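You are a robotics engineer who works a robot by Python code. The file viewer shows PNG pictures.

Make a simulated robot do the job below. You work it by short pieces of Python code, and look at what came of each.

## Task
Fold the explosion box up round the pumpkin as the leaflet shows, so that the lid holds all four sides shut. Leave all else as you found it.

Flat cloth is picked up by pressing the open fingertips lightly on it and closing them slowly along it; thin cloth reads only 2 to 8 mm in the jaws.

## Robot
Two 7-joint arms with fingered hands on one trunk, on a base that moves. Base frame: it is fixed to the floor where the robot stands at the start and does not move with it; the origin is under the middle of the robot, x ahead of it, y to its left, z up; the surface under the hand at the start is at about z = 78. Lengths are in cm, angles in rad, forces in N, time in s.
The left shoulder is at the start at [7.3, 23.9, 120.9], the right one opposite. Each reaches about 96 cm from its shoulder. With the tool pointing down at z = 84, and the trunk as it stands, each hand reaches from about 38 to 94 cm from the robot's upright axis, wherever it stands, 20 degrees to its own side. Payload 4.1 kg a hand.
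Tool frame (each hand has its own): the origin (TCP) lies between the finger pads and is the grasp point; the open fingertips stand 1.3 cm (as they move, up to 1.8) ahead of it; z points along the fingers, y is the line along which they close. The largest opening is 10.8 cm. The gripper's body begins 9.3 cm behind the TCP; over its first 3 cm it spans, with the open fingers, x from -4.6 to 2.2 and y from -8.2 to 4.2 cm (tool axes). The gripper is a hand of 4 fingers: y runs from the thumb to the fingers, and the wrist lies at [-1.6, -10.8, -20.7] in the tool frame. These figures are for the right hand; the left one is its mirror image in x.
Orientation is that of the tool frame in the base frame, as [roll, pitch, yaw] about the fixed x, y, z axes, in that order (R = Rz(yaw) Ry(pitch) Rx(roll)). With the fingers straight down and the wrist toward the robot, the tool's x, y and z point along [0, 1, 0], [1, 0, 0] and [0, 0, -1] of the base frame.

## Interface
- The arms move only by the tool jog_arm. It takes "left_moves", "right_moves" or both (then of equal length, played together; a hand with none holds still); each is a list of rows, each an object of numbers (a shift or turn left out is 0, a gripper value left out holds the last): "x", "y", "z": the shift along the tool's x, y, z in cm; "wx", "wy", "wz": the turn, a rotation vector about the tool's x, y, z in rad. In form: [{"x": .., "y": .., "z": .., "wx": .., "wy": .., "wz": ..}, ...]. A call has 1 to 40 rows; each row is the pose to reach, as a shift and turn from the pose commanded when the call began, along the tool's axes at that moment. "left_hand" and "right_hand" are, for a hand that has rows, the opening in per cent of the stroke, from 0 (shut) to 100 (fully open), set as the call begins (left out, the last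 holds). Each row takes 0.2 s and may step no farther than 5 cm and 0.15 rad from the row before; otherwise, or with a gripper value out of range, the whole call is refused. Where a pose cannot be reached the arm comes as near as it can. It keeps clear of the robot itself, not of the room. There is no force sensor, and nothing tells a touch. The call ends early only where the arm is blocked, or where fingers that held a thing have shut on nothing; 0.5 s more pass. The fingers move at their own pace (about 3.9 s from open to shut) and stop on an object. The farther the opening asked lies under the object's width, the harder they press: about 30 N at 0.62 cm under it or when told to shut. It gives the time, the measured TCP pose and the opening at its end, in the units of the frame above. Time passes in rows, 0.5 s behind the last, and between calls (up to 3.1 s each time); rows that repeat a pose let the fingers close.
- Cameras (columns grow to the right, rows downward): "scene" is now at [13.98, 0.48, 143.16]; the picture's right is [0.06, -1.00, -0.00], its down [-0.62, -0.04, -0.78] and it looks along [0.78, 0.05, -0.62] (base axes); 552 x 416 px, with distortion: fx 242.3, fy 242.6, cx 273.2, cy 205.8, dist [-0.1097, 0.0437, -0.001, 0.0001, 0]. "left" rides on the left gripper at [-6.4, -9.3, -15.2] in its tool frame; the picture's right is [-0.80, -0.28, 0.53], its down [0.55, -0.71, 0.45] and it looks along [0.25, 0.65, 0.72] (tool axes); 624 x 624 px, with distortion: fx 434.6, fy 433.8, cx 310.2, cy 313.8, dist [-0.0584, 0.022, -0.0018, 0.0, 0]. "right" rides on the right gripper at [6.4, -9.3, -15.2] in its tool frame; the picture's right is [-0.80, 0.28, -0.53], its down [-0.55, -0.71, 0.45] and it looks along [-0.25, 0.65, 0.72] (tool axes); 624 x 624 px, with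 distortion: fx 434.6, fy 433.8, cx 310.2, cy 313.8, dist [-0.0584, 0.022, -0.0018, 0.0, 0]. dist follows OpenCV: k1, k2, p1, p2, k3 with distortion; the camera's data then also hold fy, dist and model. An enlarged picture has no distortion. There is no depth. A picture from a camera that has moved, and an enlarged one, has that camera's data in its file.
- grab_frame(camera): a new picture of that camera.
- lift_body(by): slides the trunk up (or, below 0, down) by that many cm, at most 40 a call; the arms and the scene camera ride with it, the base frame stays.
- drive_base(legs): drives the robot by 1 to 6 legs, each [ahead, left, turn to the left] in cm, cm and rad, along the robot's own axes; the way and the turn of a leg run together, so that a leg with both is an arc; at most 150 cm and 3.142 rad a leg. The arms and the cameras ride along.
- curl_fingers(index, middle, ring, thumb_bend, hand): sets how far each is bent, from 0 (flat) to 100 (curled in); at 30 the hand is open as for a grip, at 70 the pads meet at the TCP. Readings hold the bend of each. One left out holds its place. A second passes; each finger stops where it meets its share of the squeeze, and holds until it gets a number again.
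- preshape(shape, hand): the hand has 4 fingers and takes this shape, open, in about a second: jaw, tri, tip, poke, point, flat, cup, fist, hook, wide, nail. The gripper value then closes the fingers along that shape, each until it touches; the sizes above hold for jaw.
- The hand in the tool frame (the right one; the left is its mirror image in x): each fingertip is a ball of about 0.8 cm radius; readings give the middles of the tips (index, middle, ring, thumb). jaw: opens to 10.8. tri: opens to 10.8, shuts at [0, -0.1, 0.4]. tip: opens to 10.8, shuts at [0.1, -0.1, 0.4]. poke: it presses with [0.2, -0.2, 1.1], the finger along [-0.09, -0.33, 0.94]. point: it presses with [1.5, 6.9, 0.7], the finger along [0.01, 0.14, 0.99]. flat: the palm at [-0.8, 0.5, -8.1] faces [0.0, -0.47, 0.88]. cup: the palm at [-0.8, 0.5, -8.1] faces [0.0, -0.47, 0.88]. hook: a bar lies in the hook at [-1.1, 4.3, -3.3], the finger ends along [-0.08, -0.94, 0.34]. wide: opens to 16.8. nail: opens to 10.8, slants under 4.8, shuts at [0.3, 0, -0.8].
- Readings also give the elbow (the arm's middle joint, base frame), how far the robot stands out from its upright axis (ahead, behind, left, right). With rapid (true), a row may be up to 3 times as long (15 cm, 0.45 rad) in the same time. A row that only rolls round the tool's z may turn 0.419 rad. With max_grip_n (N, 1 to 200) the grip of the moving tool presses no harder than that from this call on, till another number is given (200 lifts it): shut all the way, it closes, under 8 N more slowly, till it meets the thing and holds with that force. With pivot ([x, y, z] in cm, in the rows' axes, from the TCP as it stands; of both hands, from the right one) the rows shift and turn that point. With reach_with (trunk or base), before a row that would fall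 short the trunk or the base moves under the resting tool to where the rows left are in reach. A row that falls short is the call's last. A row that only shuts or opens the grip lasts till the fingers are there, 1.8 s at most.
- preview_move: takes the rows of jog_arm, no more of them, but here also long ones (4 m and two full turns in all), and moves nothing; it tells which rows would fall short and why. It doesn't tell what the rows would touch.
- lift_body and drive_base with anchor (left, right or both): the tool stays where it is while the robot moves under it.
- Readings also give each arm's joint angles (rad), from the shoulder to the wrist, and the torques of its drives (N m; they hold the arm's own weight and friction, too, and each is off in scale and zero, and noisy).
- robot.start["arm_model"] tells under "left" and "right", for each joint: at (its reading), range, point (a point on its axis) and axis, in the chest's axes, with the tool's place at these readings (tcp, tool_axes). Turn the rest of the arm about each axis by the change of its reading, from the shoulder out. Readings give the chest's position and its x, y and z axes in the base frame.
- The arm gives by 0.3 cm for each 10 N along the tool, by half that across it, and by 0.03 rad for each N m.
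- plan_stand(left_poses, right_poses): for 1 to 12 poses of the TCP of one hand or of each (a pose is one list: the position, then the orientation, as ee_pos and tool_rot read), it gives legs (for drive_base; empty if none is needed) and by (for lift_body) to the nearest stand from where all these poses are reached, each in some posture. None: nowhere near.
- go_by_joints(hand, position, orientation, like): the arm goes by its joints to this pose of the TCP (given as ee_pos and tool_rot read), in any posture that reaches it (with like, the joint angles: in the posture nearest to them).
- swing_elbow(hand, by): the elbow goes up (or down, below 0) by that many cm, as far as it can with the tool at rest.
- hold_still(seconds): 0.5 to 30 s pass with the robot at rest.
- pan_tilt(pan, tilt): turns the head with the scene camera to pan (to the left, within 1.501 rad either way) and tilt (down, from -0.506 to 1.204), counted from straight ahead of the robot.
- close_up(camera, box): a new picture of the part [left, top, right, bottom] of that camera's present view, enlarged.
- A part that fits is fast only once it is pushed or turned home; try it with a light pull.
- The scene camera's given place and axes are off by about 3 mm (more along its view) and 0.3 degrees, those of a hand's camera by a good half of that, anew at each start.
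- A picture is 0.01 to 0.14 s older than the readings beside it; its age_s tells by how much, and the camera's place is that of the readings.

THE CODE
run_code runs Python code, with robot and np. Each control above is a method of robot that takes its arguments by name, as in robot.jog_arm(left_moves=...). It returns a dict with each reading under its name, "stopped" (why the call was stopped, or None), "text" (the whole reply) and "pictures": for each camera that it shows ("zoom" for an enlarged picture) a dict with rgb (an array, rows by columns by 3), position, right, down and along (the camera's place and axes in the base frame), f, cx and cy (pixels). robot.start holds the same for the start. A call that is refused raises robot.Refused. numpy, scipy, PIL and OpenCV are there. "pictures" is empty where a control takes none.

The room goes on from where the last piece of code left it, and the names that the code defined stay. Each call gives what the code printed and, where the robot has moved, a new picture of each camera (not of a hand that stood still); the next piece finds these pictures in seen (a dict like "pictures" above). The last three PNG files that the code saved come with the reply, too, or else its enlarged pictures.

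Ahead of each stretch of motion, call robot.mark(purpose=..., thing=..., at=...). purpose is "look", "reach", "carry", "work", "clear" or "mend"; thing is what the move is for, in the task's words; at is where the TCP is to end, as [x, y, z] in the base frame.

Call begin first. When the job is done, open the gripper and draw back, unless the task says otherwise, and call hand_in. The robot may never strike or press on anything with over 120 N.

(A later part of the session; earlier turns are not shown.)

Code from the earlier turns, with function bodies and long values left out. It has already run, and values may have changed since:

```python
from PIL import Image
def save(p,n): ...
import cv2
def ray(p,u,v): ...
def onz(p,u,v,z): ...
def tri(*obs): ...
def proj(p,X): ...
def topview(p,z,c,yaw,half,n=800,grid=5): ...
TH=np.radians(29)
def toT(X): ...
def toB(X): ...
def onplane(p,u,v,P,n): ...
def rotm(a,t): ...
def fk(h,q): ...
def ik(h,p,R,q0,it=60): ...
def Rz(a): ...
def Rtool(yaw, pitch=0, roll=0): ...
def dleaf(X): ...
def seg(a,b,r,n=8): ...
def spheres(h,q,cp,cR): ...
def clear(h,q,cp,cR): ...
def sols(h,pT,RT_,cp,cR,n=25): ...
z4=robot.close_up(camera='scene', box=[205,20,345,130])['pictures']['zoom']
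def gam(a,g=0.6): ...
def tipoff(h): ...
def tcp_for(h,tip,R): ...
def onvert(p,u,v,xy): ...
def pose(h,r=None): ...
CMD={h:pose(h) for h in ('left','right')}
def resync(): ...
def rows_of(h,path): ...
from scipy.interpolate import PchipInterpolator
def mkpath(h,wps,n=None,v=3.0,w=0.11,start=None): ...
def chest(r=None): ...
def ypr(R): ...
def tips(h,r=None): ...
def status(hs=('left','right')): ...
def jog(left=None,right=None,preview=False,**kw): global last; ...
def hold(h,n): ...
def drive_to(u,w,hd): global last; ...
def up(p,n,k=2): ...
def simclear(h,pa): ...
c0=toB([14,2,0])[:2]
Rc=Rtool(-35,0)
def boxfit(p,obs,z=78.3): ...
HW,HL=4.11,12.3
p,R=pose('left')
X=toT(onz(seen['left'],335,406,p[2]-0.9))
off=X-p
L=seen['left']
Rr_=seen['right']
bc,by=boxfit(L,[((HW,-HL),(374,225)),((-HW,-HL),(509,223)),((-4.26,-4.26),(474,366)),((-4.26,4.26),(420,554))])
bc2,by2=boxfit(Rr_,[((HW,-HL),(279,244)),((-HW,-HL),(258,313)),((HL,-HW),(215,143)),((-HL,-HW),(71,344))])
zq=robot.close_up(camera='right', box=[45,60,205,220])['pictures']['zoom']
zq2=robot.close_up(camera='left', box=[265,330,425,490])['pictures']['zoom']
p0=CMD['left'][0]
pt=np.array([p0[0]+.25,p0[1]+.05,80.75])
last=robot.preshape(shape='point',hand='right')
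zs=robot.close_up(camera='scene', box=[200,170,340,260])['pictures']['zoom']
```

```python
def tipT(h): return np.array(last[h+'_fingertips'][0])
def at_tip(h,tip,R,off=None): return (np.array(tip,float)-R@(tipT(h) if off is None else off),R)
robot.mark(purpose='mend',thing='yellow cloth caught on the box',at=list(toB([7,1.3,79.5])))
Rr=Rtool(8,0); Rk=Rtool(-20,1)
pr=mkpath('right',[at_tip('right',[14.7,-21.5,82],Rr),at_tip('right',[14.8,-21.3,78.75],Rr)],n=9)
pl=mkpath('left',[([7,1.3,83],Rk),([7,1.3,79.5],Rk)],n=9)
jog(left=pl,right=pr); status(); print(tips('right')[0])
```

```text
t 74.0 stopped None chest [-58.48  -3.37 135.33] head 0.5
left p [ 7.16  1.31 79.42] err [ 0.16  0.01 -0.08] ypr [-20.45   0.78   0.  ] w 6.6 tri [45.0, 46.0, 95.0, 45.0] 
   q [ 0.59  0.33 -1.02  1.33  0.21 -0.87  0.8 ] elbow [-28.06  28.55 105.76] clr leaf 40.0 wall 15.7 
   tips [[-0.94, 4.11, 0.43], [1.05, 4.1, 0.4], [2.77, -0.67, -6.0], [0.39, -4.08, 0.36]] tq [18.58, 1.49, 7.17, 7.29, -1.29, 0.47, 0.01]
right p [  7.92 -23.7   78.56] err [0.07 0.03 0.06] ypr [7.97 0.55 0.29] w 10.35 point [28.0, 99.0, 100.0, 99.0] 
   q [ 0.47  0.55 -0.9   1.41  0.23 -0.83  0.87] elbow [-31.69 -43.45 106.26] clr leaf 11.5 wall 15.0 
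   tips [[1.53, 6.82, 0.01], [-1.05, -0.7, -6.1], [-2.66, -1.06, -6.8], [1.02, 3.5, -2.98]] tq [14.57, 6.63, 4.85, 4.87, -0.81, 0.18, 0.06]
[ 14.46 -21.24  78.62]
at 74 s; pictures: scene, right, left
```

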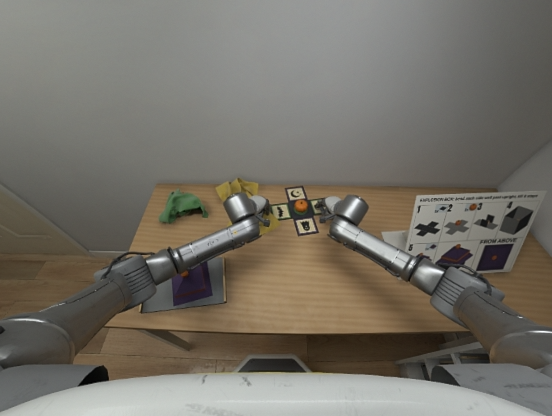

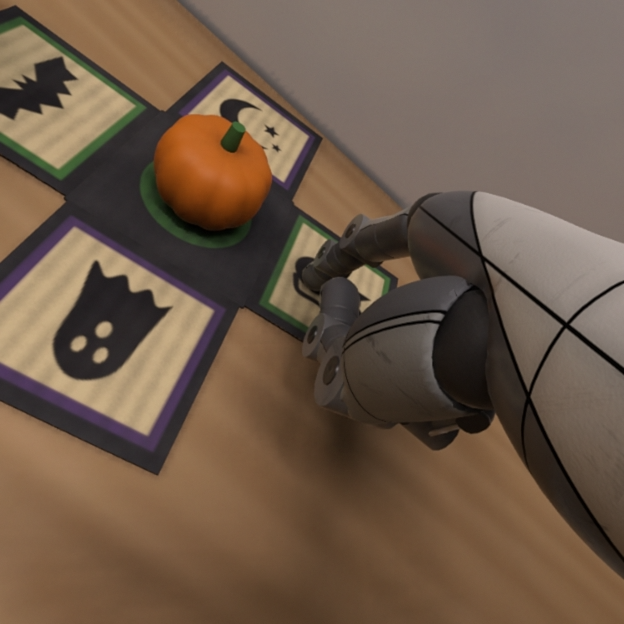

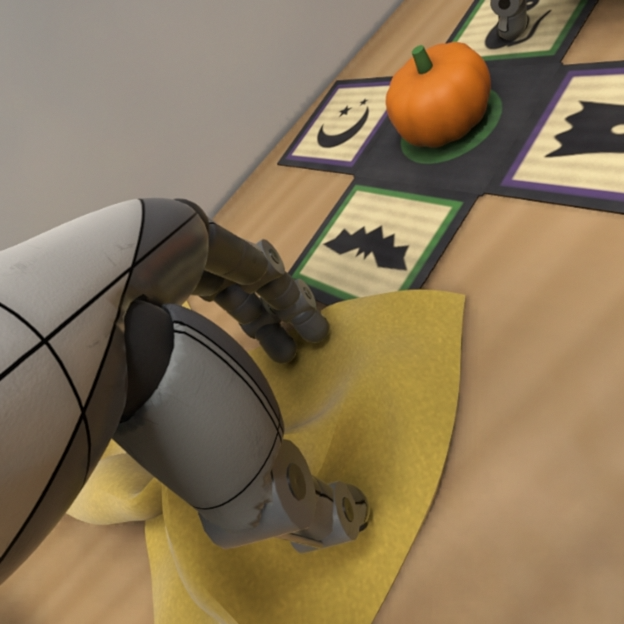

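```python
zn=robot.close_up(camera='left', box=[460,0,564,104])['pictures']['zoom']; Image.fromarray(gam(zn['rgb'])).save('a.png')
pR,RR=CMD['right']
jog(left=[(np.array([7,1.3,79.35]),Rk)]*12,right=[(pR-[0,0,.15],RR)]*12,left_hand=0,max_grip_n=15); status()
```

```text
t 76.9 stopped None chest [-58.52  -3.38 135.33] head 0.5
left p [ 7.15  1.26 79.33] err [ 0.15 -0.04 -0.02] ypr [-20.45   1.01  -0.06] w 0.46 tri [66.0, 70.0, 95.0, 66.0] 
   q [ 0.59  0.33 -1.02  1.33  0.21 -0.86  0.8 ] elbow [-28.32  28.56 105.83] clr leaf 40.0 wall 15.7 
   tips [[-1.0, 1.07, 0.55], [0.88, 0.66, 0.36], [2.77, -0.67, -6.0], [0.03, -1.46, 0.38]] tq [15.69, 3.0, 5.57, 5.45, -0.75, -0.29, -0.09]
right p [  7.96 -23.68  78.52] err [0.11 0.05 0.17] ypr [7.97 0.95 0.23] w 0.02 point [27.0, 99.0, 100.0, 99.0] 
   q [ 0.47  0.55 -0.9   1.4   0.23 -0.82  0.87] elbow [-31.77 -43.46 106.49] clr leaf 11.4 wall 14.9 
   tips [[1.56, 6.86, 0.06], [-1.05, -0.7, -6.1], [-2.66, -1.06, -6.8], [1.02, 3.5, -2.98]] tq [15.18, 6.86, 4.39, 3.86, -0.55, -0.16, -0.04]
at 77 s; pictures: scene, right, left, a.png
```

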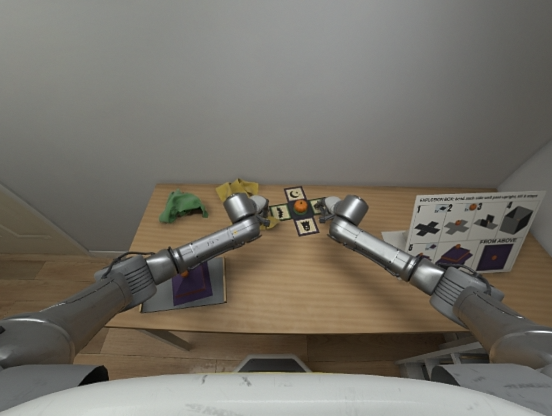

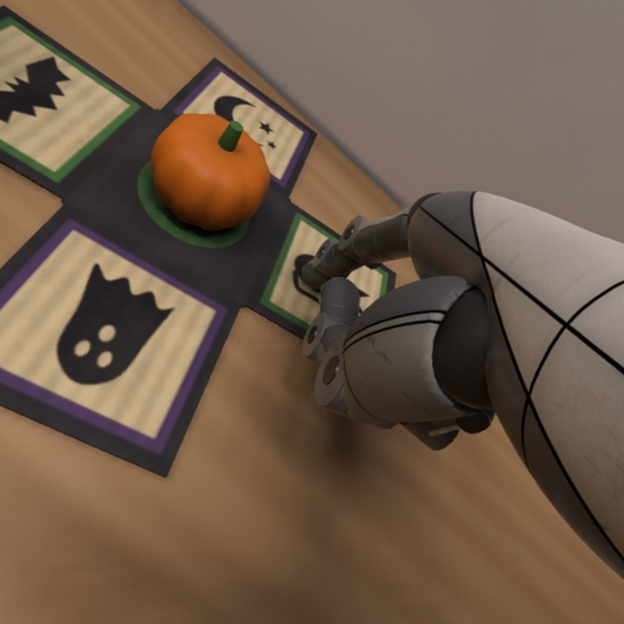

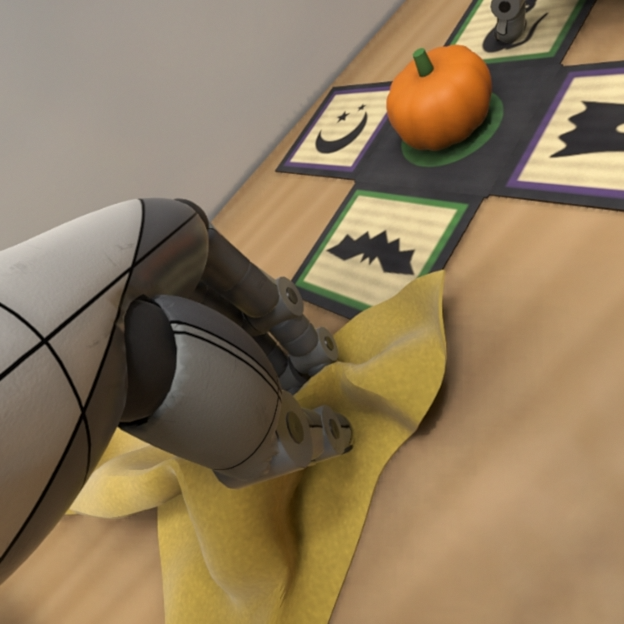

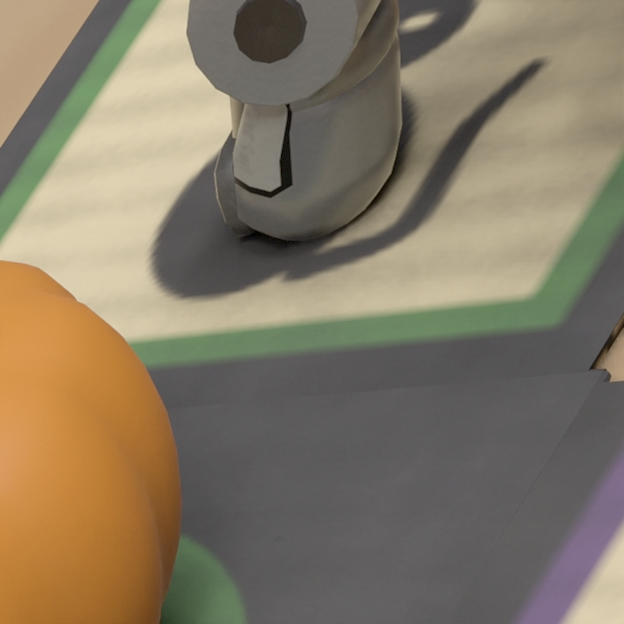

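```python
jog(left=mkpath('left',[([7.3,5.3,80.0],Rk)],n=6),left_hand=0,max_grip_n=25); status()
r10=robot.grab_frame(camera='right')['pictures']['right']; save(r10,'a.png')
```

```text
t 79.8 stopped None chest [-58.49  -3.33 135.32] head 0.5
left p [ 7.32  5.26 80.03] err [ 0.02 -0.04  0.03] ypr [-20.34   0.89  -0.06] w 0.02 tri [71.0, 71.0, 100.0, 71.0] 
   q [ 0.57  0.41 -0.99  1.39  0.26 -0.85  0.76] elbow [-29.2   31.54 106.4 ] clr leaf 44.0 wall 15.5 
   tips [[-1.03, 0.44, 0.4], [0.9, 0.19, 0.39], [2.7, -0.54, -7.12], [-0.14, -0.79, 0.37]] tq [17.62, 5.6, 7.58, 4.84, -1.46, -0.48, -0.24]
right p [  8.08 -23.52  78.67] err [0.23 0.21 0.32] ypr [8.54 0.89 0.4 ] w 0.02 point [28.0, 99.0, 100.0, 99.0] 
   q [ 0.47  0.55 -0.9   1.4   0.23 -0.82  0.87] elbow [-31.76 -43.44 106.71] clr leaf 11.6 wall 15.0 
   tips [[1.48, 6.78, 0.01], [-1.05, -0.7, -6.1], [-2.66, -1.06, -6.8], [1.02, 3.5, -2.98]] tq [13.48, 9.58, 4.83, 2.56, -0.79, -0.98, 0.0]
at 80 s; pictures: scene, right, left, a.png
```

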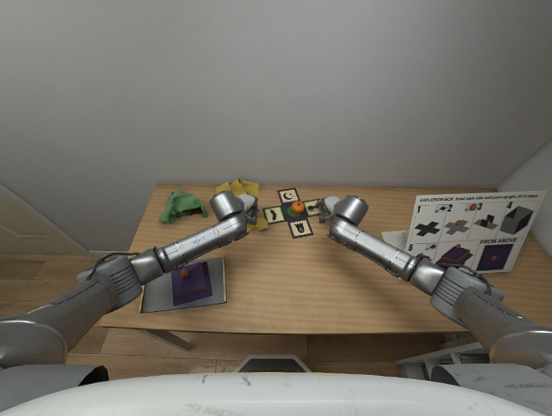

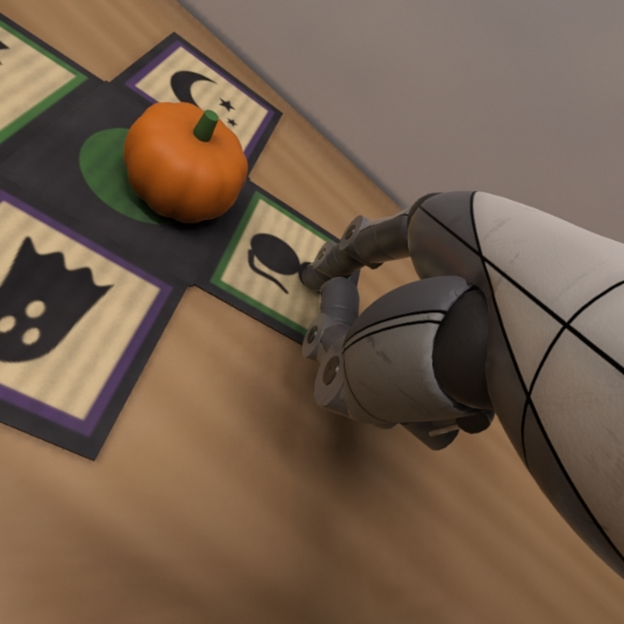

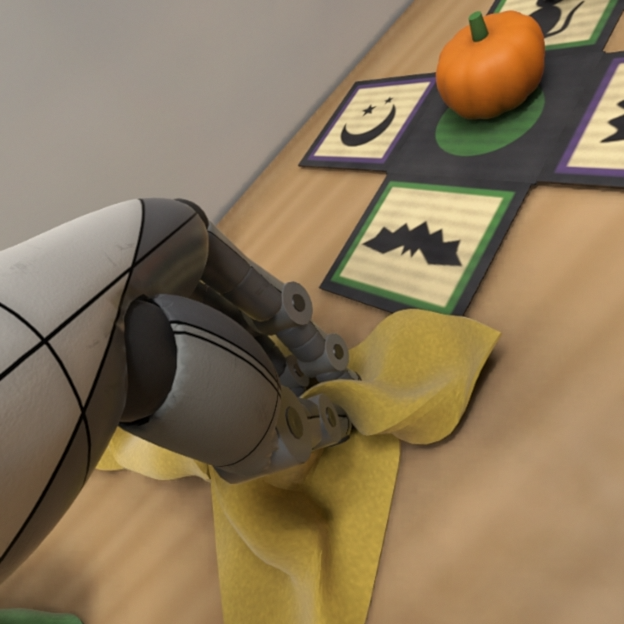

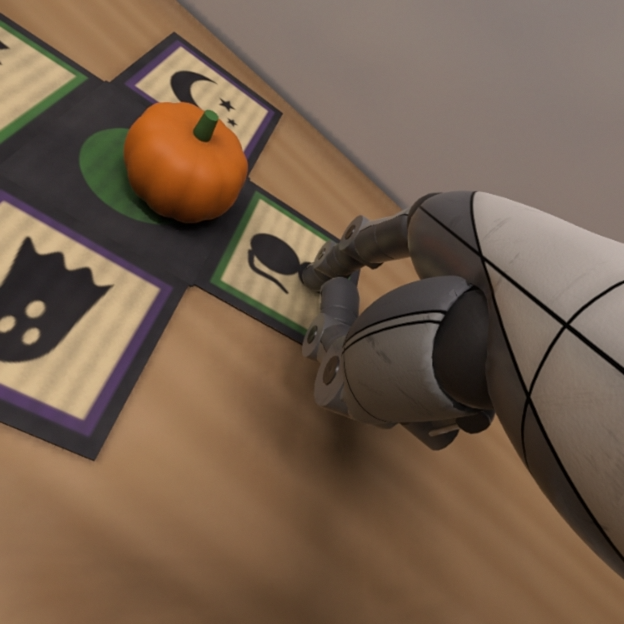

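```python
zn=robot.close_up(camera='left', box=[350,260,510,420])['pictures']['zoom']; Image.fromarray(gam(cv2.resize(zn['rgb'],None,fx=1.5,fy=1.5),.7)).save('a.png')
uv=proj(seen['scene'],toB([8,0,78.5]))[0]
zs=robot.close_up(camera='scene', box=[uv[0]-24,uv[1]-18,uv[0]+24,uv[1]+18])['pictures']['zoom']; Image.fromarray(gam(cv2.resize(zs['rgb'],None,fx=1.8,fy=1.8),.7)).save('b.png')
L=seen['left']; Rr_=seen['right']
bc,by=boxfit(L,[((HW,HL),(319,287)),((HL,HW),(298,166)),((HL,-HW),(356,81)),((4.26,4.26),(386,173)),((-4.26,4.26),(532,185))])
bc2,by2=boxfit(Rr_,[((HL,HW),(174,31)),((HL,-HW),(283,114)),((-HL,-HW),(95,461)),((4.26,4.26),(108,81)),((-4.26,-4.26),(190,286))])
```

```text
box [ 12.55 -11.77] yaw 13.3 scale 0.997 res [0.03 0.07 0.11 0.06 0.02]
box [ 12.59 -11.41] yaw 13.3 scale 1.010 res [0.31 0.17 0.18 0.17 0.18]
at 80 s; pictures: a.png, b.png
```

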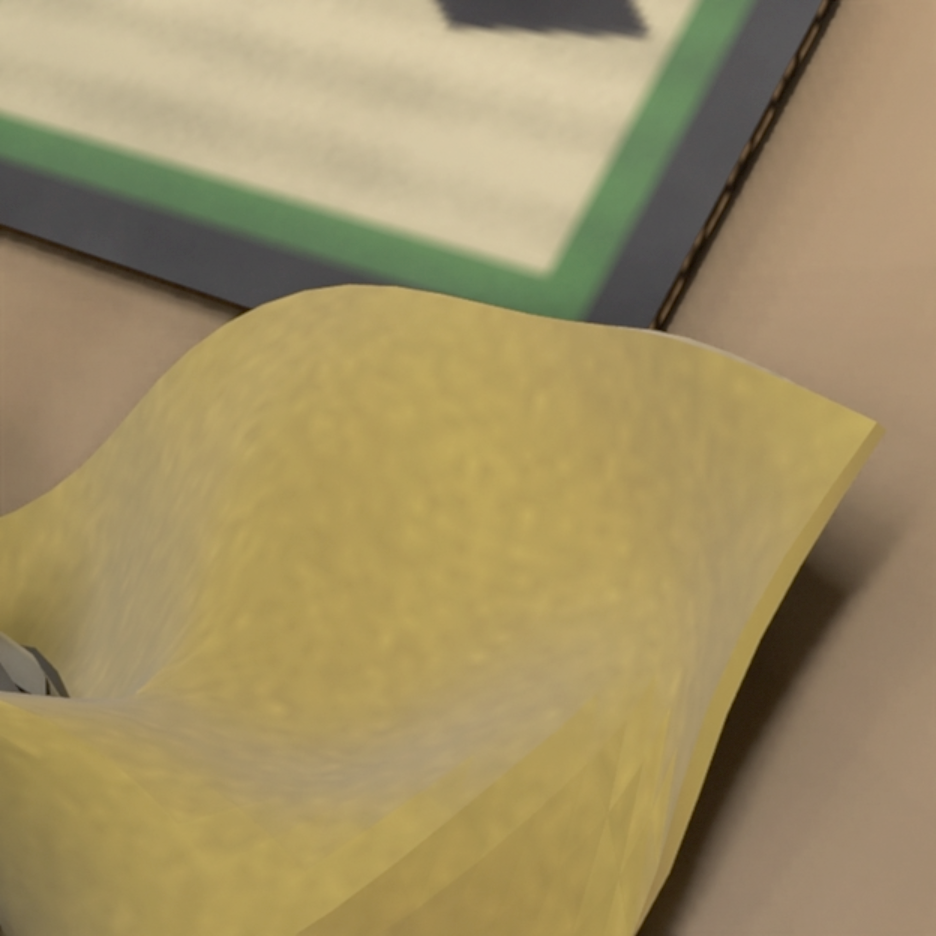

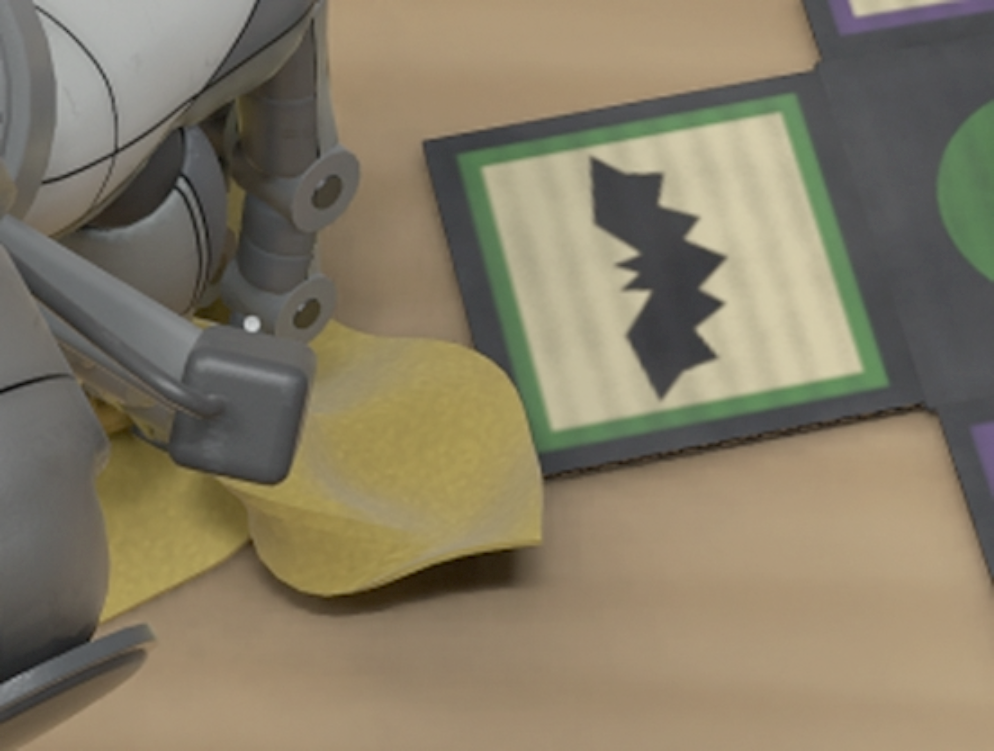

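```python
FREE={'left':[([0.127,0.073,-0.37,2.513,-0.155,-1.998,0.325],[8.67,-0.9,1.29,5.97,-0.72,0.74,-0.03]),
([-0.07,0.06,-0.45,2.3,-0.48,-1.75,0.69],[6.16,-1.54,0.53,8.39,-1.29,0.46,-0.05]),
([-0.07,0.06,-0.45,2.3,-0.47,-1.75,0.69],[6.3,-1.9,0.64,8.3,-1.19,0.57,-0.02]),
([0.64,0.18,-0.73,1.2,0.45,-0.9,0.18],[20.52,0.75,5.6,8.11,-1.02,0.72,-0.01]),
([0.89,-0.05,-0.93,0.76,0.48,-0.73,0.36],[23.01,-1.97,4.13,6.75,-0.99,0.77,-0.01]),
([0.72,0.34,-1.,1.41,0.34,-1.02,0.78],[21.0,2.27,7.9,7.02,-1.36,0.54,0.0]),
([0.59,0.33,-1.02,1.33,0.21,-0.87,0.8],[18.58,1.49,7.17,7.29,-1.29,0.47,0.01]),
([0.59,0.16,-0.73,1.04,0.48,-0.74,0.08],[19.41,1.09,4.89,7.72,-1.03,0.69,0.02])],
'right':[([0.264,0.171,-0.255,2.337,0.021,-1.925,0.375],[12.0,2.05,1.1,5.8,-0.79,0.58,0.03]),
([0.54,0.53,-0.61,2.,0.69,-1.87,0.78],[16.74,5.41,6.06,5.32,-1.1,0.0,0.04]),
([0.58,0.23,-0.95,1.15,0.08,-0.9,0.96],[17.72,0.87,4.25,6.71,-1.25,0.35,0.03]),
([0.24,0.72,-0.78,1.72,0.01,-0.81,1.],[12.65,9.25,5.85,6.19,-1.4,0.3,0.13]),
([0.25,0.72,-0.79,1.72,0.,-0.81,1.01],[12.65,9.7,6.15,6.22,-1.38,0.38,0.05]),
([0.44,1.12,-0.37,1.43,1.19,-1.4,-0.04],[16.81,19.6,8.55,3.59,-1.29,0.16,-0.02])]}
def gfeat(h,q):
    p,R,P,Ax=fk(h,q); s=1 if h=='right' else -1
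    W=p+R@np.array([-1.6*s,-10.8,-20.7]); Hc=p+R@np.array([-1.3*s,-3,-10.5])
    F=np.zeros((7,3))
    for k,(X,n) in enumerate([(P[3],3),(W,5),(Hc,7)]):
        F[:n,k]=np.cross(Ax,X-P)[:n,2]/100
    return F
SIG=np.array([.8,.8,.5,.5,.1,.1,.05]); GM={}
def fitg():
    for h in FREE:
        A=[];b=[]
        for q,t in FREE[h]:
            A.append(np.c_[gfeat(h,np.array(q)),np.eye(7)]/SIG[:,None]); b.append(np.array(t)/SIG)
        GM[h]=np.linalg.lstsq(np.vstack(A),np.concatenate(b),rcond=None)[0]
        print(h,GM[h],np.std(np.vstack(A)@GM[h]-np.concatenate(b)))
fitg()
def force(h,off=None,q=None,t=None):
    q=np.array(last[h+'_joint angles'] if q is None else q); t=np.array(last[h+'_joint torques'] if t is None else t)
    d=t-np.c_[gfeat(h,q),np.eye(7)]@GM[h]; p,R,P,Ax=fk(h,q); X=p+R@(tipT(h) if off is None else np.array(off))
    J=np.cross(Ax,X-P)/100
    return chest()[1]@np.linalg.lstsq(-J/SIG[:,None],d/SIG,rcond=None)[0]
print('force on left',force('left',[0,0,.5]),'on right',force('right'))
print('before: left',force('left',[0,0,.5],[0.59,0.33,-1.02,1.33,0.21,-0.86,0.8],[15.69,3.0,5.57,5.45,-0.75,-0.29,-0.09]),'right',force('right',None,[0.47,0.55,-0.9,1.4,0.23,-0.82,0.87],[15.18,6.86,4.39,3.86,-0.55,-0.16,-0.04]))
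print('drag',force('right',[0,1,1],[0.52,0.26,-0.93,1.11,0.02,-0.78,0.98],[12.49,4.26,3.04,3.27,-0.64,-0.82,-0.25]),force('right',[0,1,1],[0.48,0.4,-0.92,1.21,0.1,-0.73,0.93],[14.78,6.24,3.93,3.94,-0.97,-0.29,-0.12]))
```

```text
left [34.61 10.02 13.1  -0.85 -0.81  0.7   0.99  0.51 -0.28 -0.04] 0.665966569080978
right [32.08 15.71  8.25 -0.71 -0.17 -0.65  0.06  0.32 -0.08  0.03] 0.7000534130001435
force on left [ 0.07 -4.06  1.63] on right [-0.71  2.75  5.99]
before: left [ 1.65 -1.4   4.2 ] right [-2.76 -0.98  7.26]
drag [1.15 2.87 6.29] [-0.95  1.63  4.93]
at 80 s; pictures: none, as the robot has not moved
```

```python
pR,RR=CMD['right']; o=np.array([1.5,6.8,0]); tp=pR+RR@o; Rr=Rtool(8,4)
e1=at_tip('right',tp+[0,0,-.55],Rr,o)
pr=mkpath('right',[e1],n=3)+[e1]*8
pl=hold('left',4)+mkpath('left',[([7.3,6.9,80.0],Rk)],n=7)
jog(left=pl,right=pr); status(); print('force on left',force('left',[0,0,.5]),'on right',force('right'))
```

```text
t 83.6 stopped None chest [-58.76  -3.17 135.25] head 0.5
left p [ 7.47  6.88 79.86] err [ 0.17 -0.02 -0.14] ypr [-20.45   0.89  -0.06] w 0.02 tri [71.0, 71.0, 100.0, 71.0] 
   q [ 0.57  0.45 -1.    1.4   0.28 -0.84  0.75] elbow [-28.97  33.04 106.55] clr leaf 45.8 wall 15.5 
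   tips [[-1.12, 0.24, 0.41], [0.9, 0.19, 0.39], [2.7, -0.54, -7.12], [-0.14, -0.79, 0.37]] tq [18.93, 3.66, 7.47, 6.45, -1.34, 0.63, -0.06]
right p [  8.03 -23.51  77.93] err [0.16 0.22 0.6 ] ypr [8.08 5.82 0.4 ] w 0.02 point [27.0, 99.0, 100.0, 99.0] 
   q [ 0.42  0.53 -0.87  1.38  0.1  -0.73  0.92] elbow [-33.41 -42.86 105.17] clr leaf 11.4 wall 15.7 
   tips [[1.48, 6.78, 0.01], [-1.05, -0.7, -6.1], [-2.66, -1.06, -6.8], [1.02, 3.5, -2.98]] tq [9.75, 6.54, 2.35, 1.31, 0.31, -1.33, -0.1]
force on left [-2.21  0.57  2.1 ] on right [-4.19 -0.14 14.42]
at 84 s; pictures: scene, right, left
```

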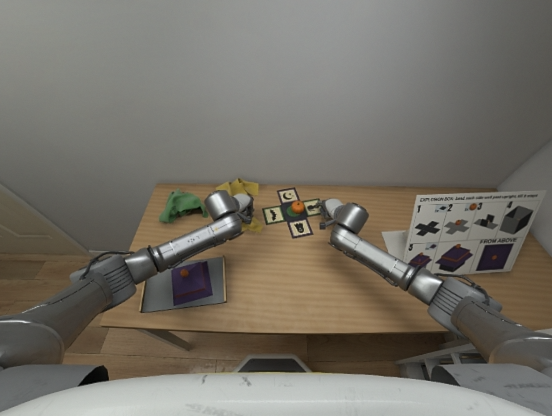

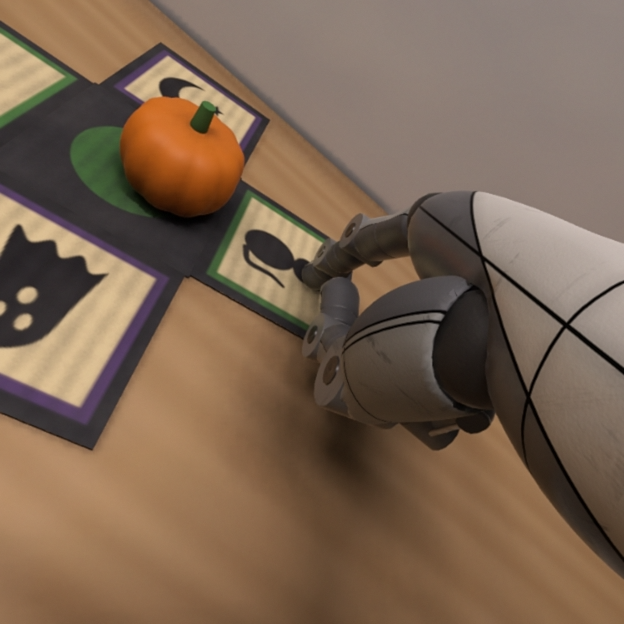

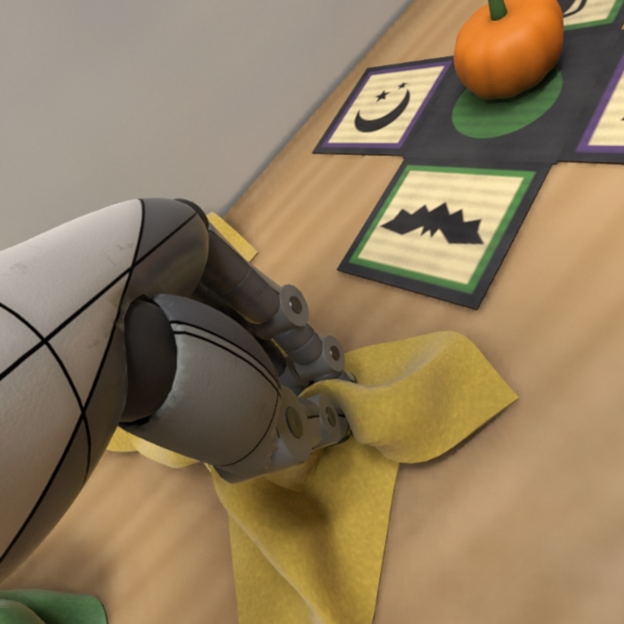

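```python
robot.mark(purpose='mend',thing='yellow cloth',at=list(toB([13.5,9.5,80])))
pR,RR=CMD['right']
pl=mkpath('left',[([13.5,9.5,80.2],Rk)],n=7); pr=mkpath('right',[(pR+[0,0,.35],RR)],n=7)
jog(left=pl,right=pr); status(['left'])
zs=robot.close_up(camera='scene', box=[190,160,340,260])['pictures']['zoom']
Image.fromarray(np.hstack([topview(z4,78.3,c0,TH,22,600),topview(zs,78.3,c0,TH,22,600)])).save('a.png')
```

```text
t 85.8 stopped None chest [-58.46  -3.29 135.35] head 0.5
left p [13.7   9.34 80.08] err [ 0.2  -0.16 -0.12] ypr [-20.39   0.89   0.06] w 0.02 tri [71.0, 71.0, 100.0, 71.0] 
   q [ 0.69  0.42 -1.    1.18  0.45 -0.72  0.63] elbow [-25.27  30.76 109.25] clr leaf 48.6 wall 9.1 
   tips [[-1.12, 0.24, 0.41], [0.9, 0.19, 0.39], [2.7, -0.54, -7.12], [-0.14, -0.79, 0.37]] tq [20.85, 5.01, 7.71, 5.92, -1.24, 0.51, 0.02]
at 86 s; pictures: scene, right, left, a.png
```

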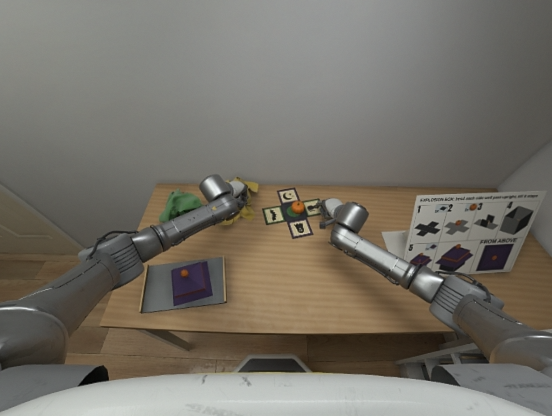

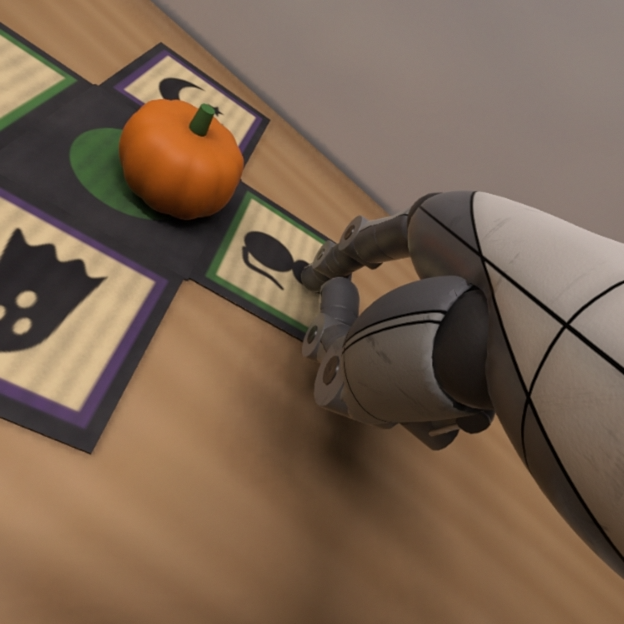

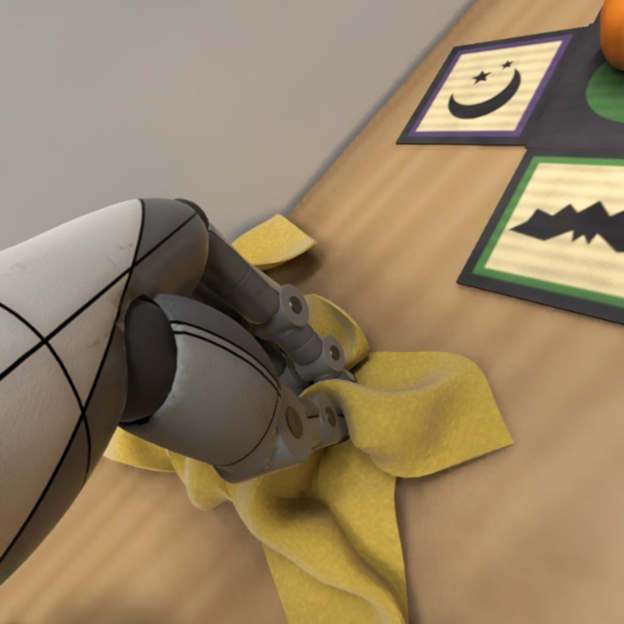

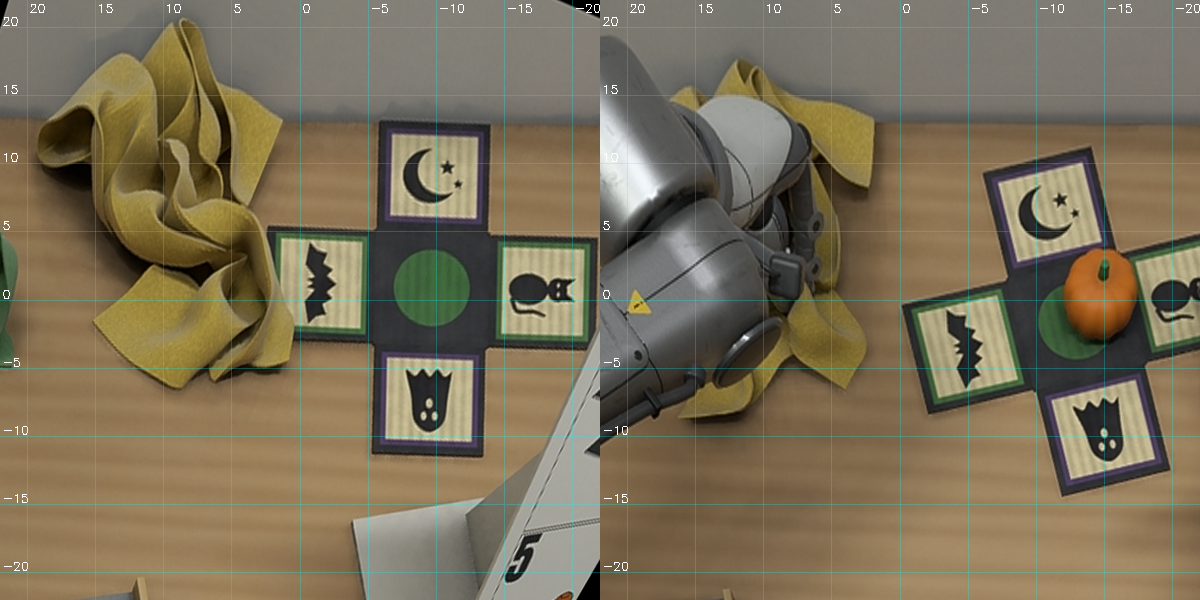

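```python
jog(left=mkpath('left',[([16.8,8.3,80.6],Rk)],n=4))
robot.mark(purpose='clear',thing='yellow cloth',at=list(toB([12,6,88])))
jog(left=hold('left',1),left_hand=35)
jog(left=mkpath('left',[([16.5,8.2,84],Rk),([14,7,87],Rk)],n=5)); status(['left'])
```

```text
t 90.2 stopped None chest [-58.48  -3.29 135.4 ] head 0.5
left p [14.16  6.94 86.84] err [ 0.16 -0.06 -0.16] ypr [-20.28   1.18  -0.  ] w 3.88 tri [56.0, 56.0, 95.0, 55.0] 
   q [ 0.74  0.46 -0.99  1.35  0.47 -0.88  0.69] elbow [-23.94  32.06 111.13] clr leaf 45.7 wall 8.7 
   tips [[-0.99, 2.71, 0.49], [0.96, 2.69, 0.45], [2.69, -0.73, -5.89], [0.22, -2.73, 0.27]] tq [22.45, 4.66, 8.42, 6.33, -1.2, 0.48, -0.05]
at 90 s; pictures: scene, right, left
```

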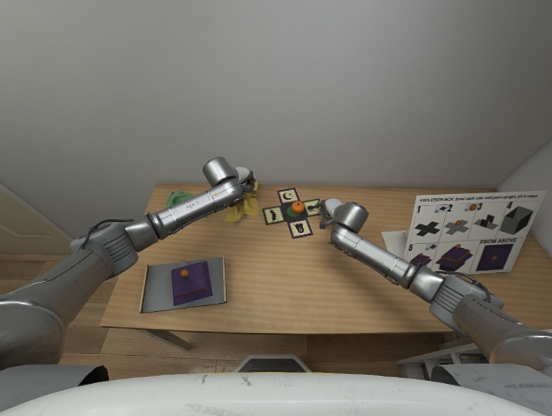

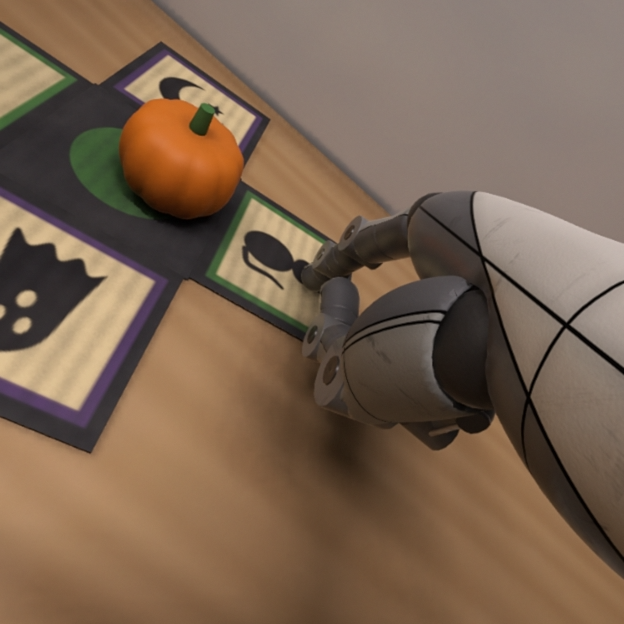

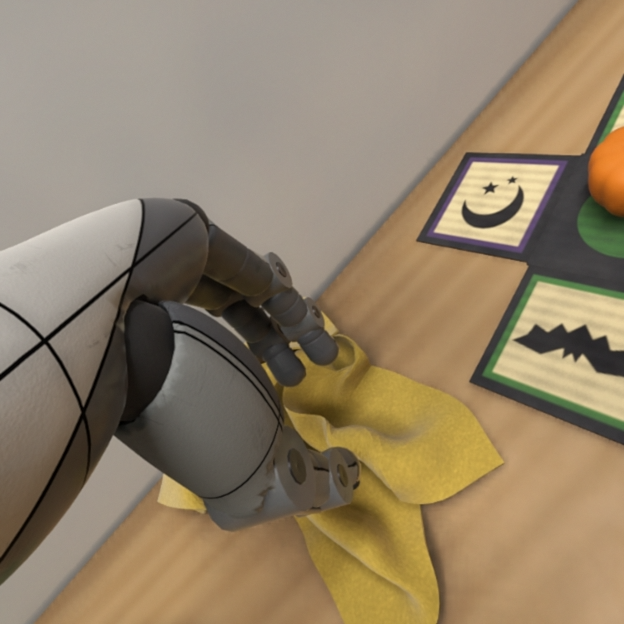

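```python
L=seen['left']
bc,by=boxfit(L,[((HW,HL),(469,380)),((HL,HW),(415,240)),((HL,-HW),(466,152)),((4.26,4.26),(528,263))])
def bpt(x,y,z): return np.r_[bc+Rz(np.radians(by))[:2,:2]@[x,y],z]
OFF={'left':np.array([-1.5,6.8,0.]),'right':np.array([1.5,6.8,0.])}
def tipc(h): return CMD[h][0]+CMD[h][1]@OFF[h]
def tp_(h,tip,yaw,pitch=0,roll=0): return at_tip(h,tip,Rtool(yaw,pitch,roll),OFF[h])
print(tipc('right'),tips('right')[0],force('right'))
last=robot.preshape(shape='point',hand='left')
e1=tp_('left',bpt(0,9.3,78.42),-25,4)
robot.mark(purpose='reach',thing='explosion box',at=list(toB(e1[0])))
jog(left=mkpath('left',[tp_('left',bpt(0,9.5,82),-25,4),e1],v=2.0),max_grip_n=200); status(); print(tips('left')[0],force('left'))
```

```text
box [ 12.38 -11.53] yaw 13.7 scale 0.989 res [0.15 0.04 0.11 0.04]
[ 14.38 -21.3   78.15] [ 14.53 -21.07  78.52] [-0.54  1.27  8.47]
t 94.3 stopped None chest [-58.72  -3.3  135.4 ] head 0.5
left p [ 4.8   1.79 78.03] err [0.13 0.05 0.08] ypr [-25.44   4.62   0.  ] w 0.0 point [27.0, 100.0, 100.0, 99.0] 
   q [ 0.52  0.38 -1.05  1.38  0.15 -0.75  0.78] elbow [-30.89  30.76 104.77] clr leaf 41.9 wall 18.5 
   tips [[-1.54, 6.86, -0.03], [1.1, -0.83, -6.22], [2.73, -1.03, -6.76], [-1.08, 3.5, -2.99]] tq [14.53, 1.47, 5.46, 5.04, -0.56, -0.05, -0.09]
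right p [  8.12 -23.47  78.04] err [0.25 0.26 0.36] ypr [8.14 5.19 0.29] w 0.0 point [27.0, 99.0, 100.0, 99.0] 
   q [ 0.43  0.54 -0.89  1.38  0.11 -0.74  0.93] elbow [-33.2  -43.45 105.58] clr leaf 11.5 wall 15.6 
   tips [[1.45, 6.82, 0.11], [-1.05, -0.7, -6.1], [-2.66, -1.06, -6.8], [1.02, 3.5, -2.98]] tq [12.43, 6.96, 3.2, 2.76, -0.18, -0.87, -0.14]
[10.31 -2.54 78.61] [-3.44  2.4   8.02]
at 94 s; pictures: scene, left
```

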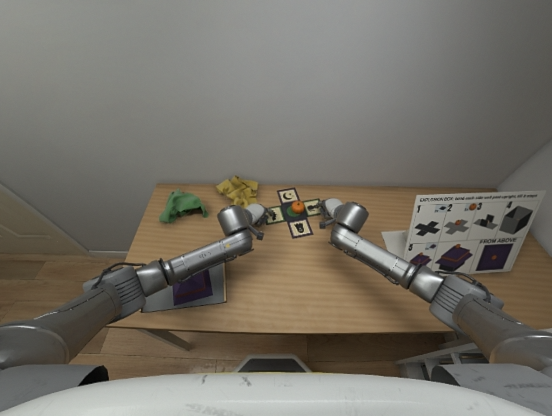

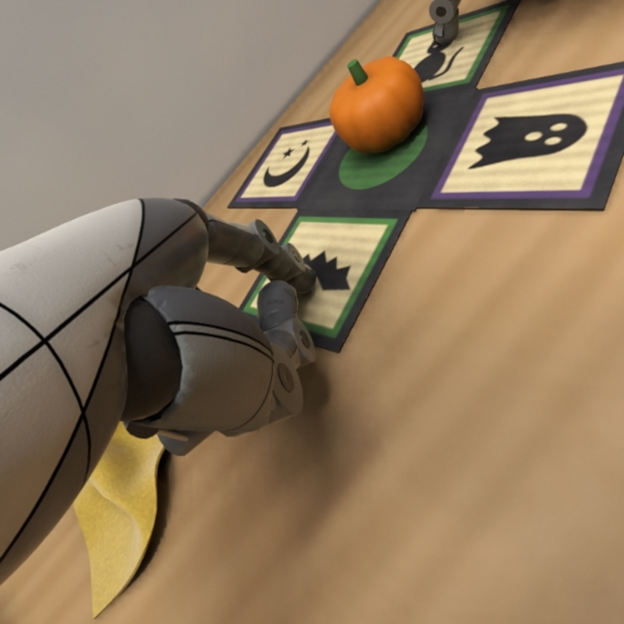

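```python
zs=robot.close_up(camera='scene', box=[190,160,340,260])['pictures']['zoom']
Image.fromarray(np.hstack([topview(z4,78.3,c0,TH,22,600),topview(zs,78.3,c0,TH,22,600)])).save('a.png')
zn=robot.close_up(camera='left', box=[400,0,490,90])['pictures']['zoom']
def draw_axes(p,X,k=1.5,g=.6,dirs=((0,0,2),(1,0,0),(0,1,0))):
    im=gam(cv2.resize(p['rgb'],None,fx=k,fy=k,interpolation=cv2.INTER_CUBIC),g).copy()
    for x in np.atleast_2d(X):
        a=proj(p,toB(x))[0]*k
        for d,c in zip(dirs,[(0,128,255),(255,0,0),(0,255,0)]):
            b=proj(p,toB(x+np.array(d)))[0]*k; cv2.line(im,tuple(int(i) for i in a),tuple(int(i) for i in b),c,1)
    return im
Image.fromarray(draw_axes(zn,tips('right')[0])).save('b.png')
def carry2(keys,n):
    # keys: list of (cu,cw,boxyaw,yawL,yawR,pitch); first = now
    K=np.array(keys,float); s=np.r_[0,np.cumsum(np.maximum(np.linalg.norm(np.diff(K[:,:2],axis=0),axis=1),np.abs(np.diff(K[:,2]))*.16))]
    t=np.arange(1,n+1)/n; t=(0.4*t+0.6*(3*t**2-2*t**3))*s[-1]; V=PchipInterpolator(s,K)(t); out={}
    for h,j in (('left',3),('right',4)):
        T=tipc(h); loc=Rz(-np.radians(K[0,2]))[:2,:2]@(T[:2]-K[0,:2])
        out[h]=[tp_(h,np.r_[v[:2]+Rz(np.radians(v[2]))[:2,:2]@loc,T[2]],v[j],v[5]) for v in V]
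    return out
P2=carry2([(12.45,-11.55,13.6,-25,8,4),(2,-8.5,3,-50,42,2),(-3.5,-1.5,0,-70,68,0)],20)
print(simclear('right',P2['right'])[0]); jog(**P2,preview=True)
for yaw,pt in [(70,0),(70,-8),(80,-8),(60,-8)]:
    print(yaw,pt,simclear('right',P2['right']+[tp_('right',[-3.5,-15,79],yaw,pt)])[0][-1])
```

```text
[10.93 10.29  9.57  8.85  8.16  7.56  7.05  6.64  6.33  6.1   5.95  5.99  6.24  6.67  7.22  7.86  8.52  9.15  9.71 10.14]
every row is in reach
left fingertips at the last pose, as now bent (base frame): [[71.3, 5.1, 78.3], [67.2, 12.2, 84.5], [68.1, 13.5, 85.1], [69.0, 7.7, 81.3]]
right fingertips at the last pose, as now bent (base frame): [[80.3, -11.8, 78.0], [83.7, -18.9, 84.1], [85.4, -19.2, 84.9], [81.1, -15.0, 81.0]]
70 0 6.276591430264834
70 -8 9.191380800448414
80 -8 8.67084900537014
60 -8 10.03748821370765
at 94 s; pictures: scene, a.png, b.png
```

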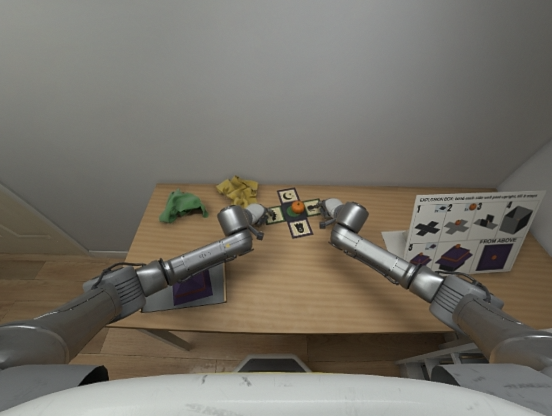

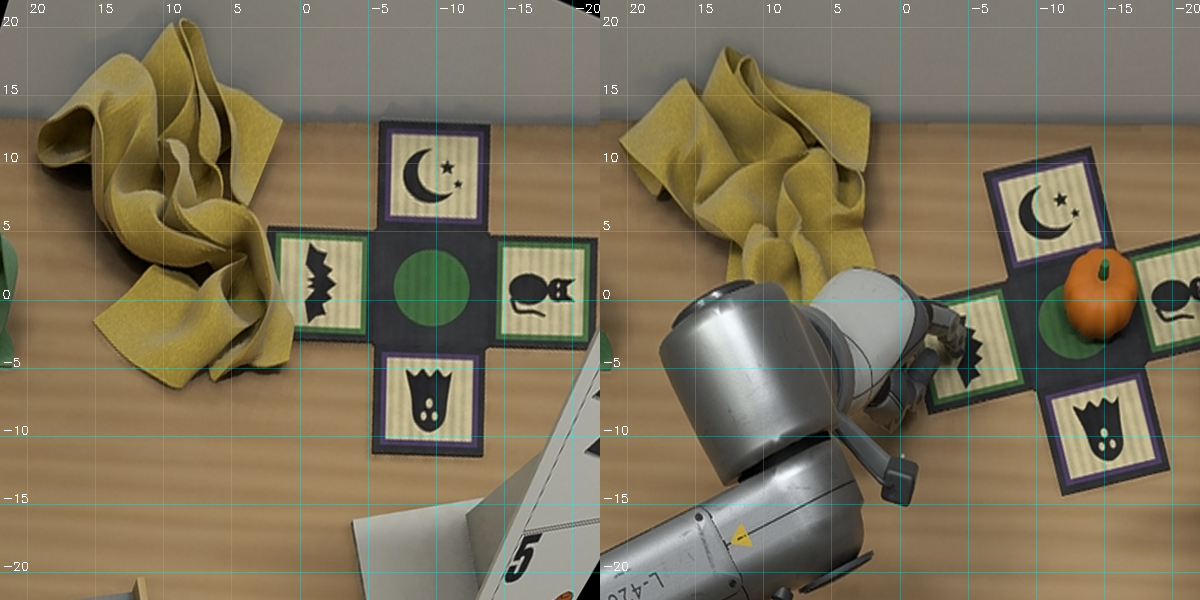

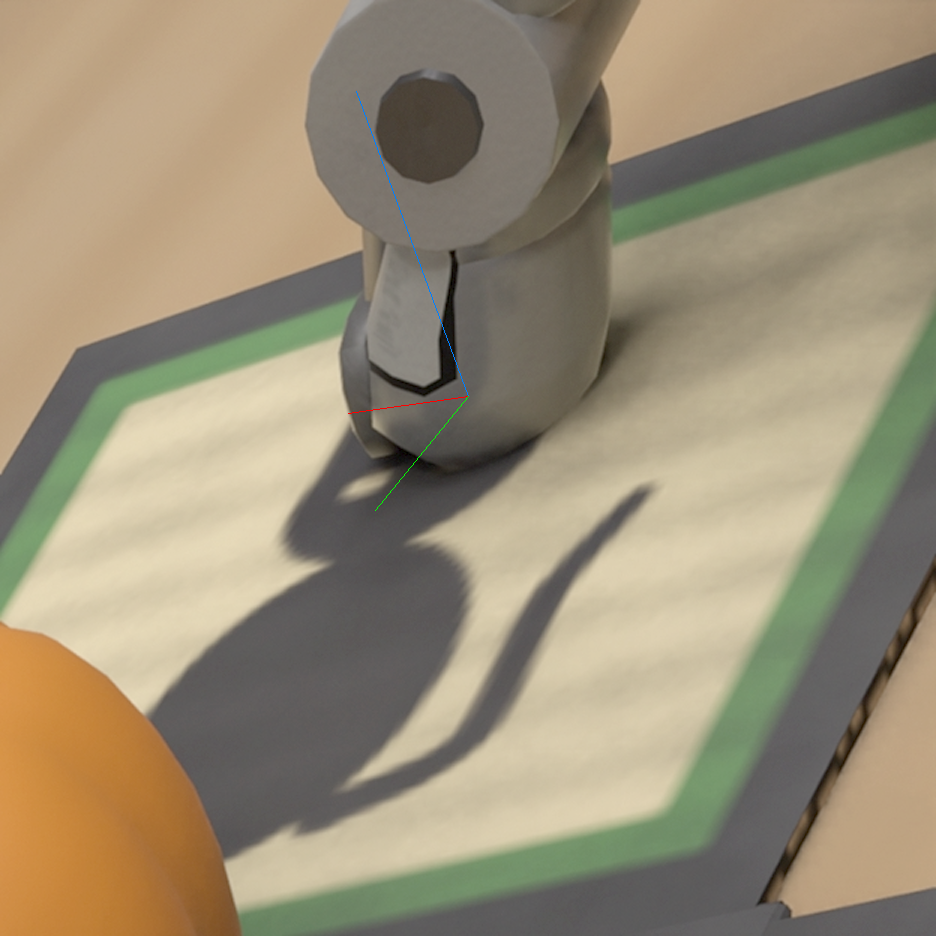

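```python
robot.mark(purpose='carry',thing='explosion box',at=list(toB(P2['right'][-1][0])))
for h in P2: P2[h]=[(p+[0,0,.1],R) for p,R in P2[h]]
jog(**P2); status(); print(tips('left')[0],force('left'),tips('right')[0],force('right'))
def scenetop(c=(-3,-2),half=20,n='a.png',z=78.2):
    s=robot.grab_frame(camera='scene')['pictures']['scene']
    uv=proj(s,toB([[c[0]+a*half,c[1]+b*half,z] for a in (-1,1) for b in (-1,1)]))
    p=robot.close_up(camera='scene', box=[*map(float,uv.min(0)),*map(float,uv.max(0))])['pictures']['zoom']
    Image.fromarray(topview(p,z,toB([*c,0])[:2],TH,half,800)).save(n); return p
zs=scenetop()
```

```text
t 98.9 stopped None chest [-58.59  -3.35 135.36] head 0.5
left p [-4.2  14.53 78.6 ] err [ 0.28 -0.21  0.08] ypr [-70.18   1.18  -0.11] w 10.36 point [28.0, 100.0, 100.0, 99.0] 
   q [ 0.96  0.89 -1.79  1.67  1.09 -0.16 -0.03] elbow [-23.83  44.31 122.76] clr leaf 55.5 wall 26.8 
   tips [[-1.51, 6.68, -0.03], [1.1, -0.83, -6.22], [2.73, -1.03, -6.76], [-1.08, 3.5, -2.99]] tq [16.33, 9.77, 5.14, 1.06, -0.4, -0.75, -0.14]
right p [ -4.62 -18.29  78.54] err [0.46 0.   0.29] ypr [67.79  1.18 -0.11] w 10.4 point [29.0, 99.0, 100.0, 99.0] 
   q [ 0.83  0.87 -1.62  1.7   0.85 -0.28  0.14] elbow [-25.2  -51.   119.54] clr leaf 9.8 wall 27.4 
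   tips [[1.46, 6.7, 0.01], [-1.05, -0.7, -6.1], [-2.66, -1.06, -6.8], [1.02, 3.5, -2.98]] tq [13.05, 6.91, 3.43, 2.54, -0.43, -0.41, -0.06]
[-3.36  7.74 78.77] [-0.18 -1.85  6.56] [ -3.44 -11.54  78.67] [ 1.48 -3.02  8.67]
at 99 s; pictures: scene, right, left, a.png
```

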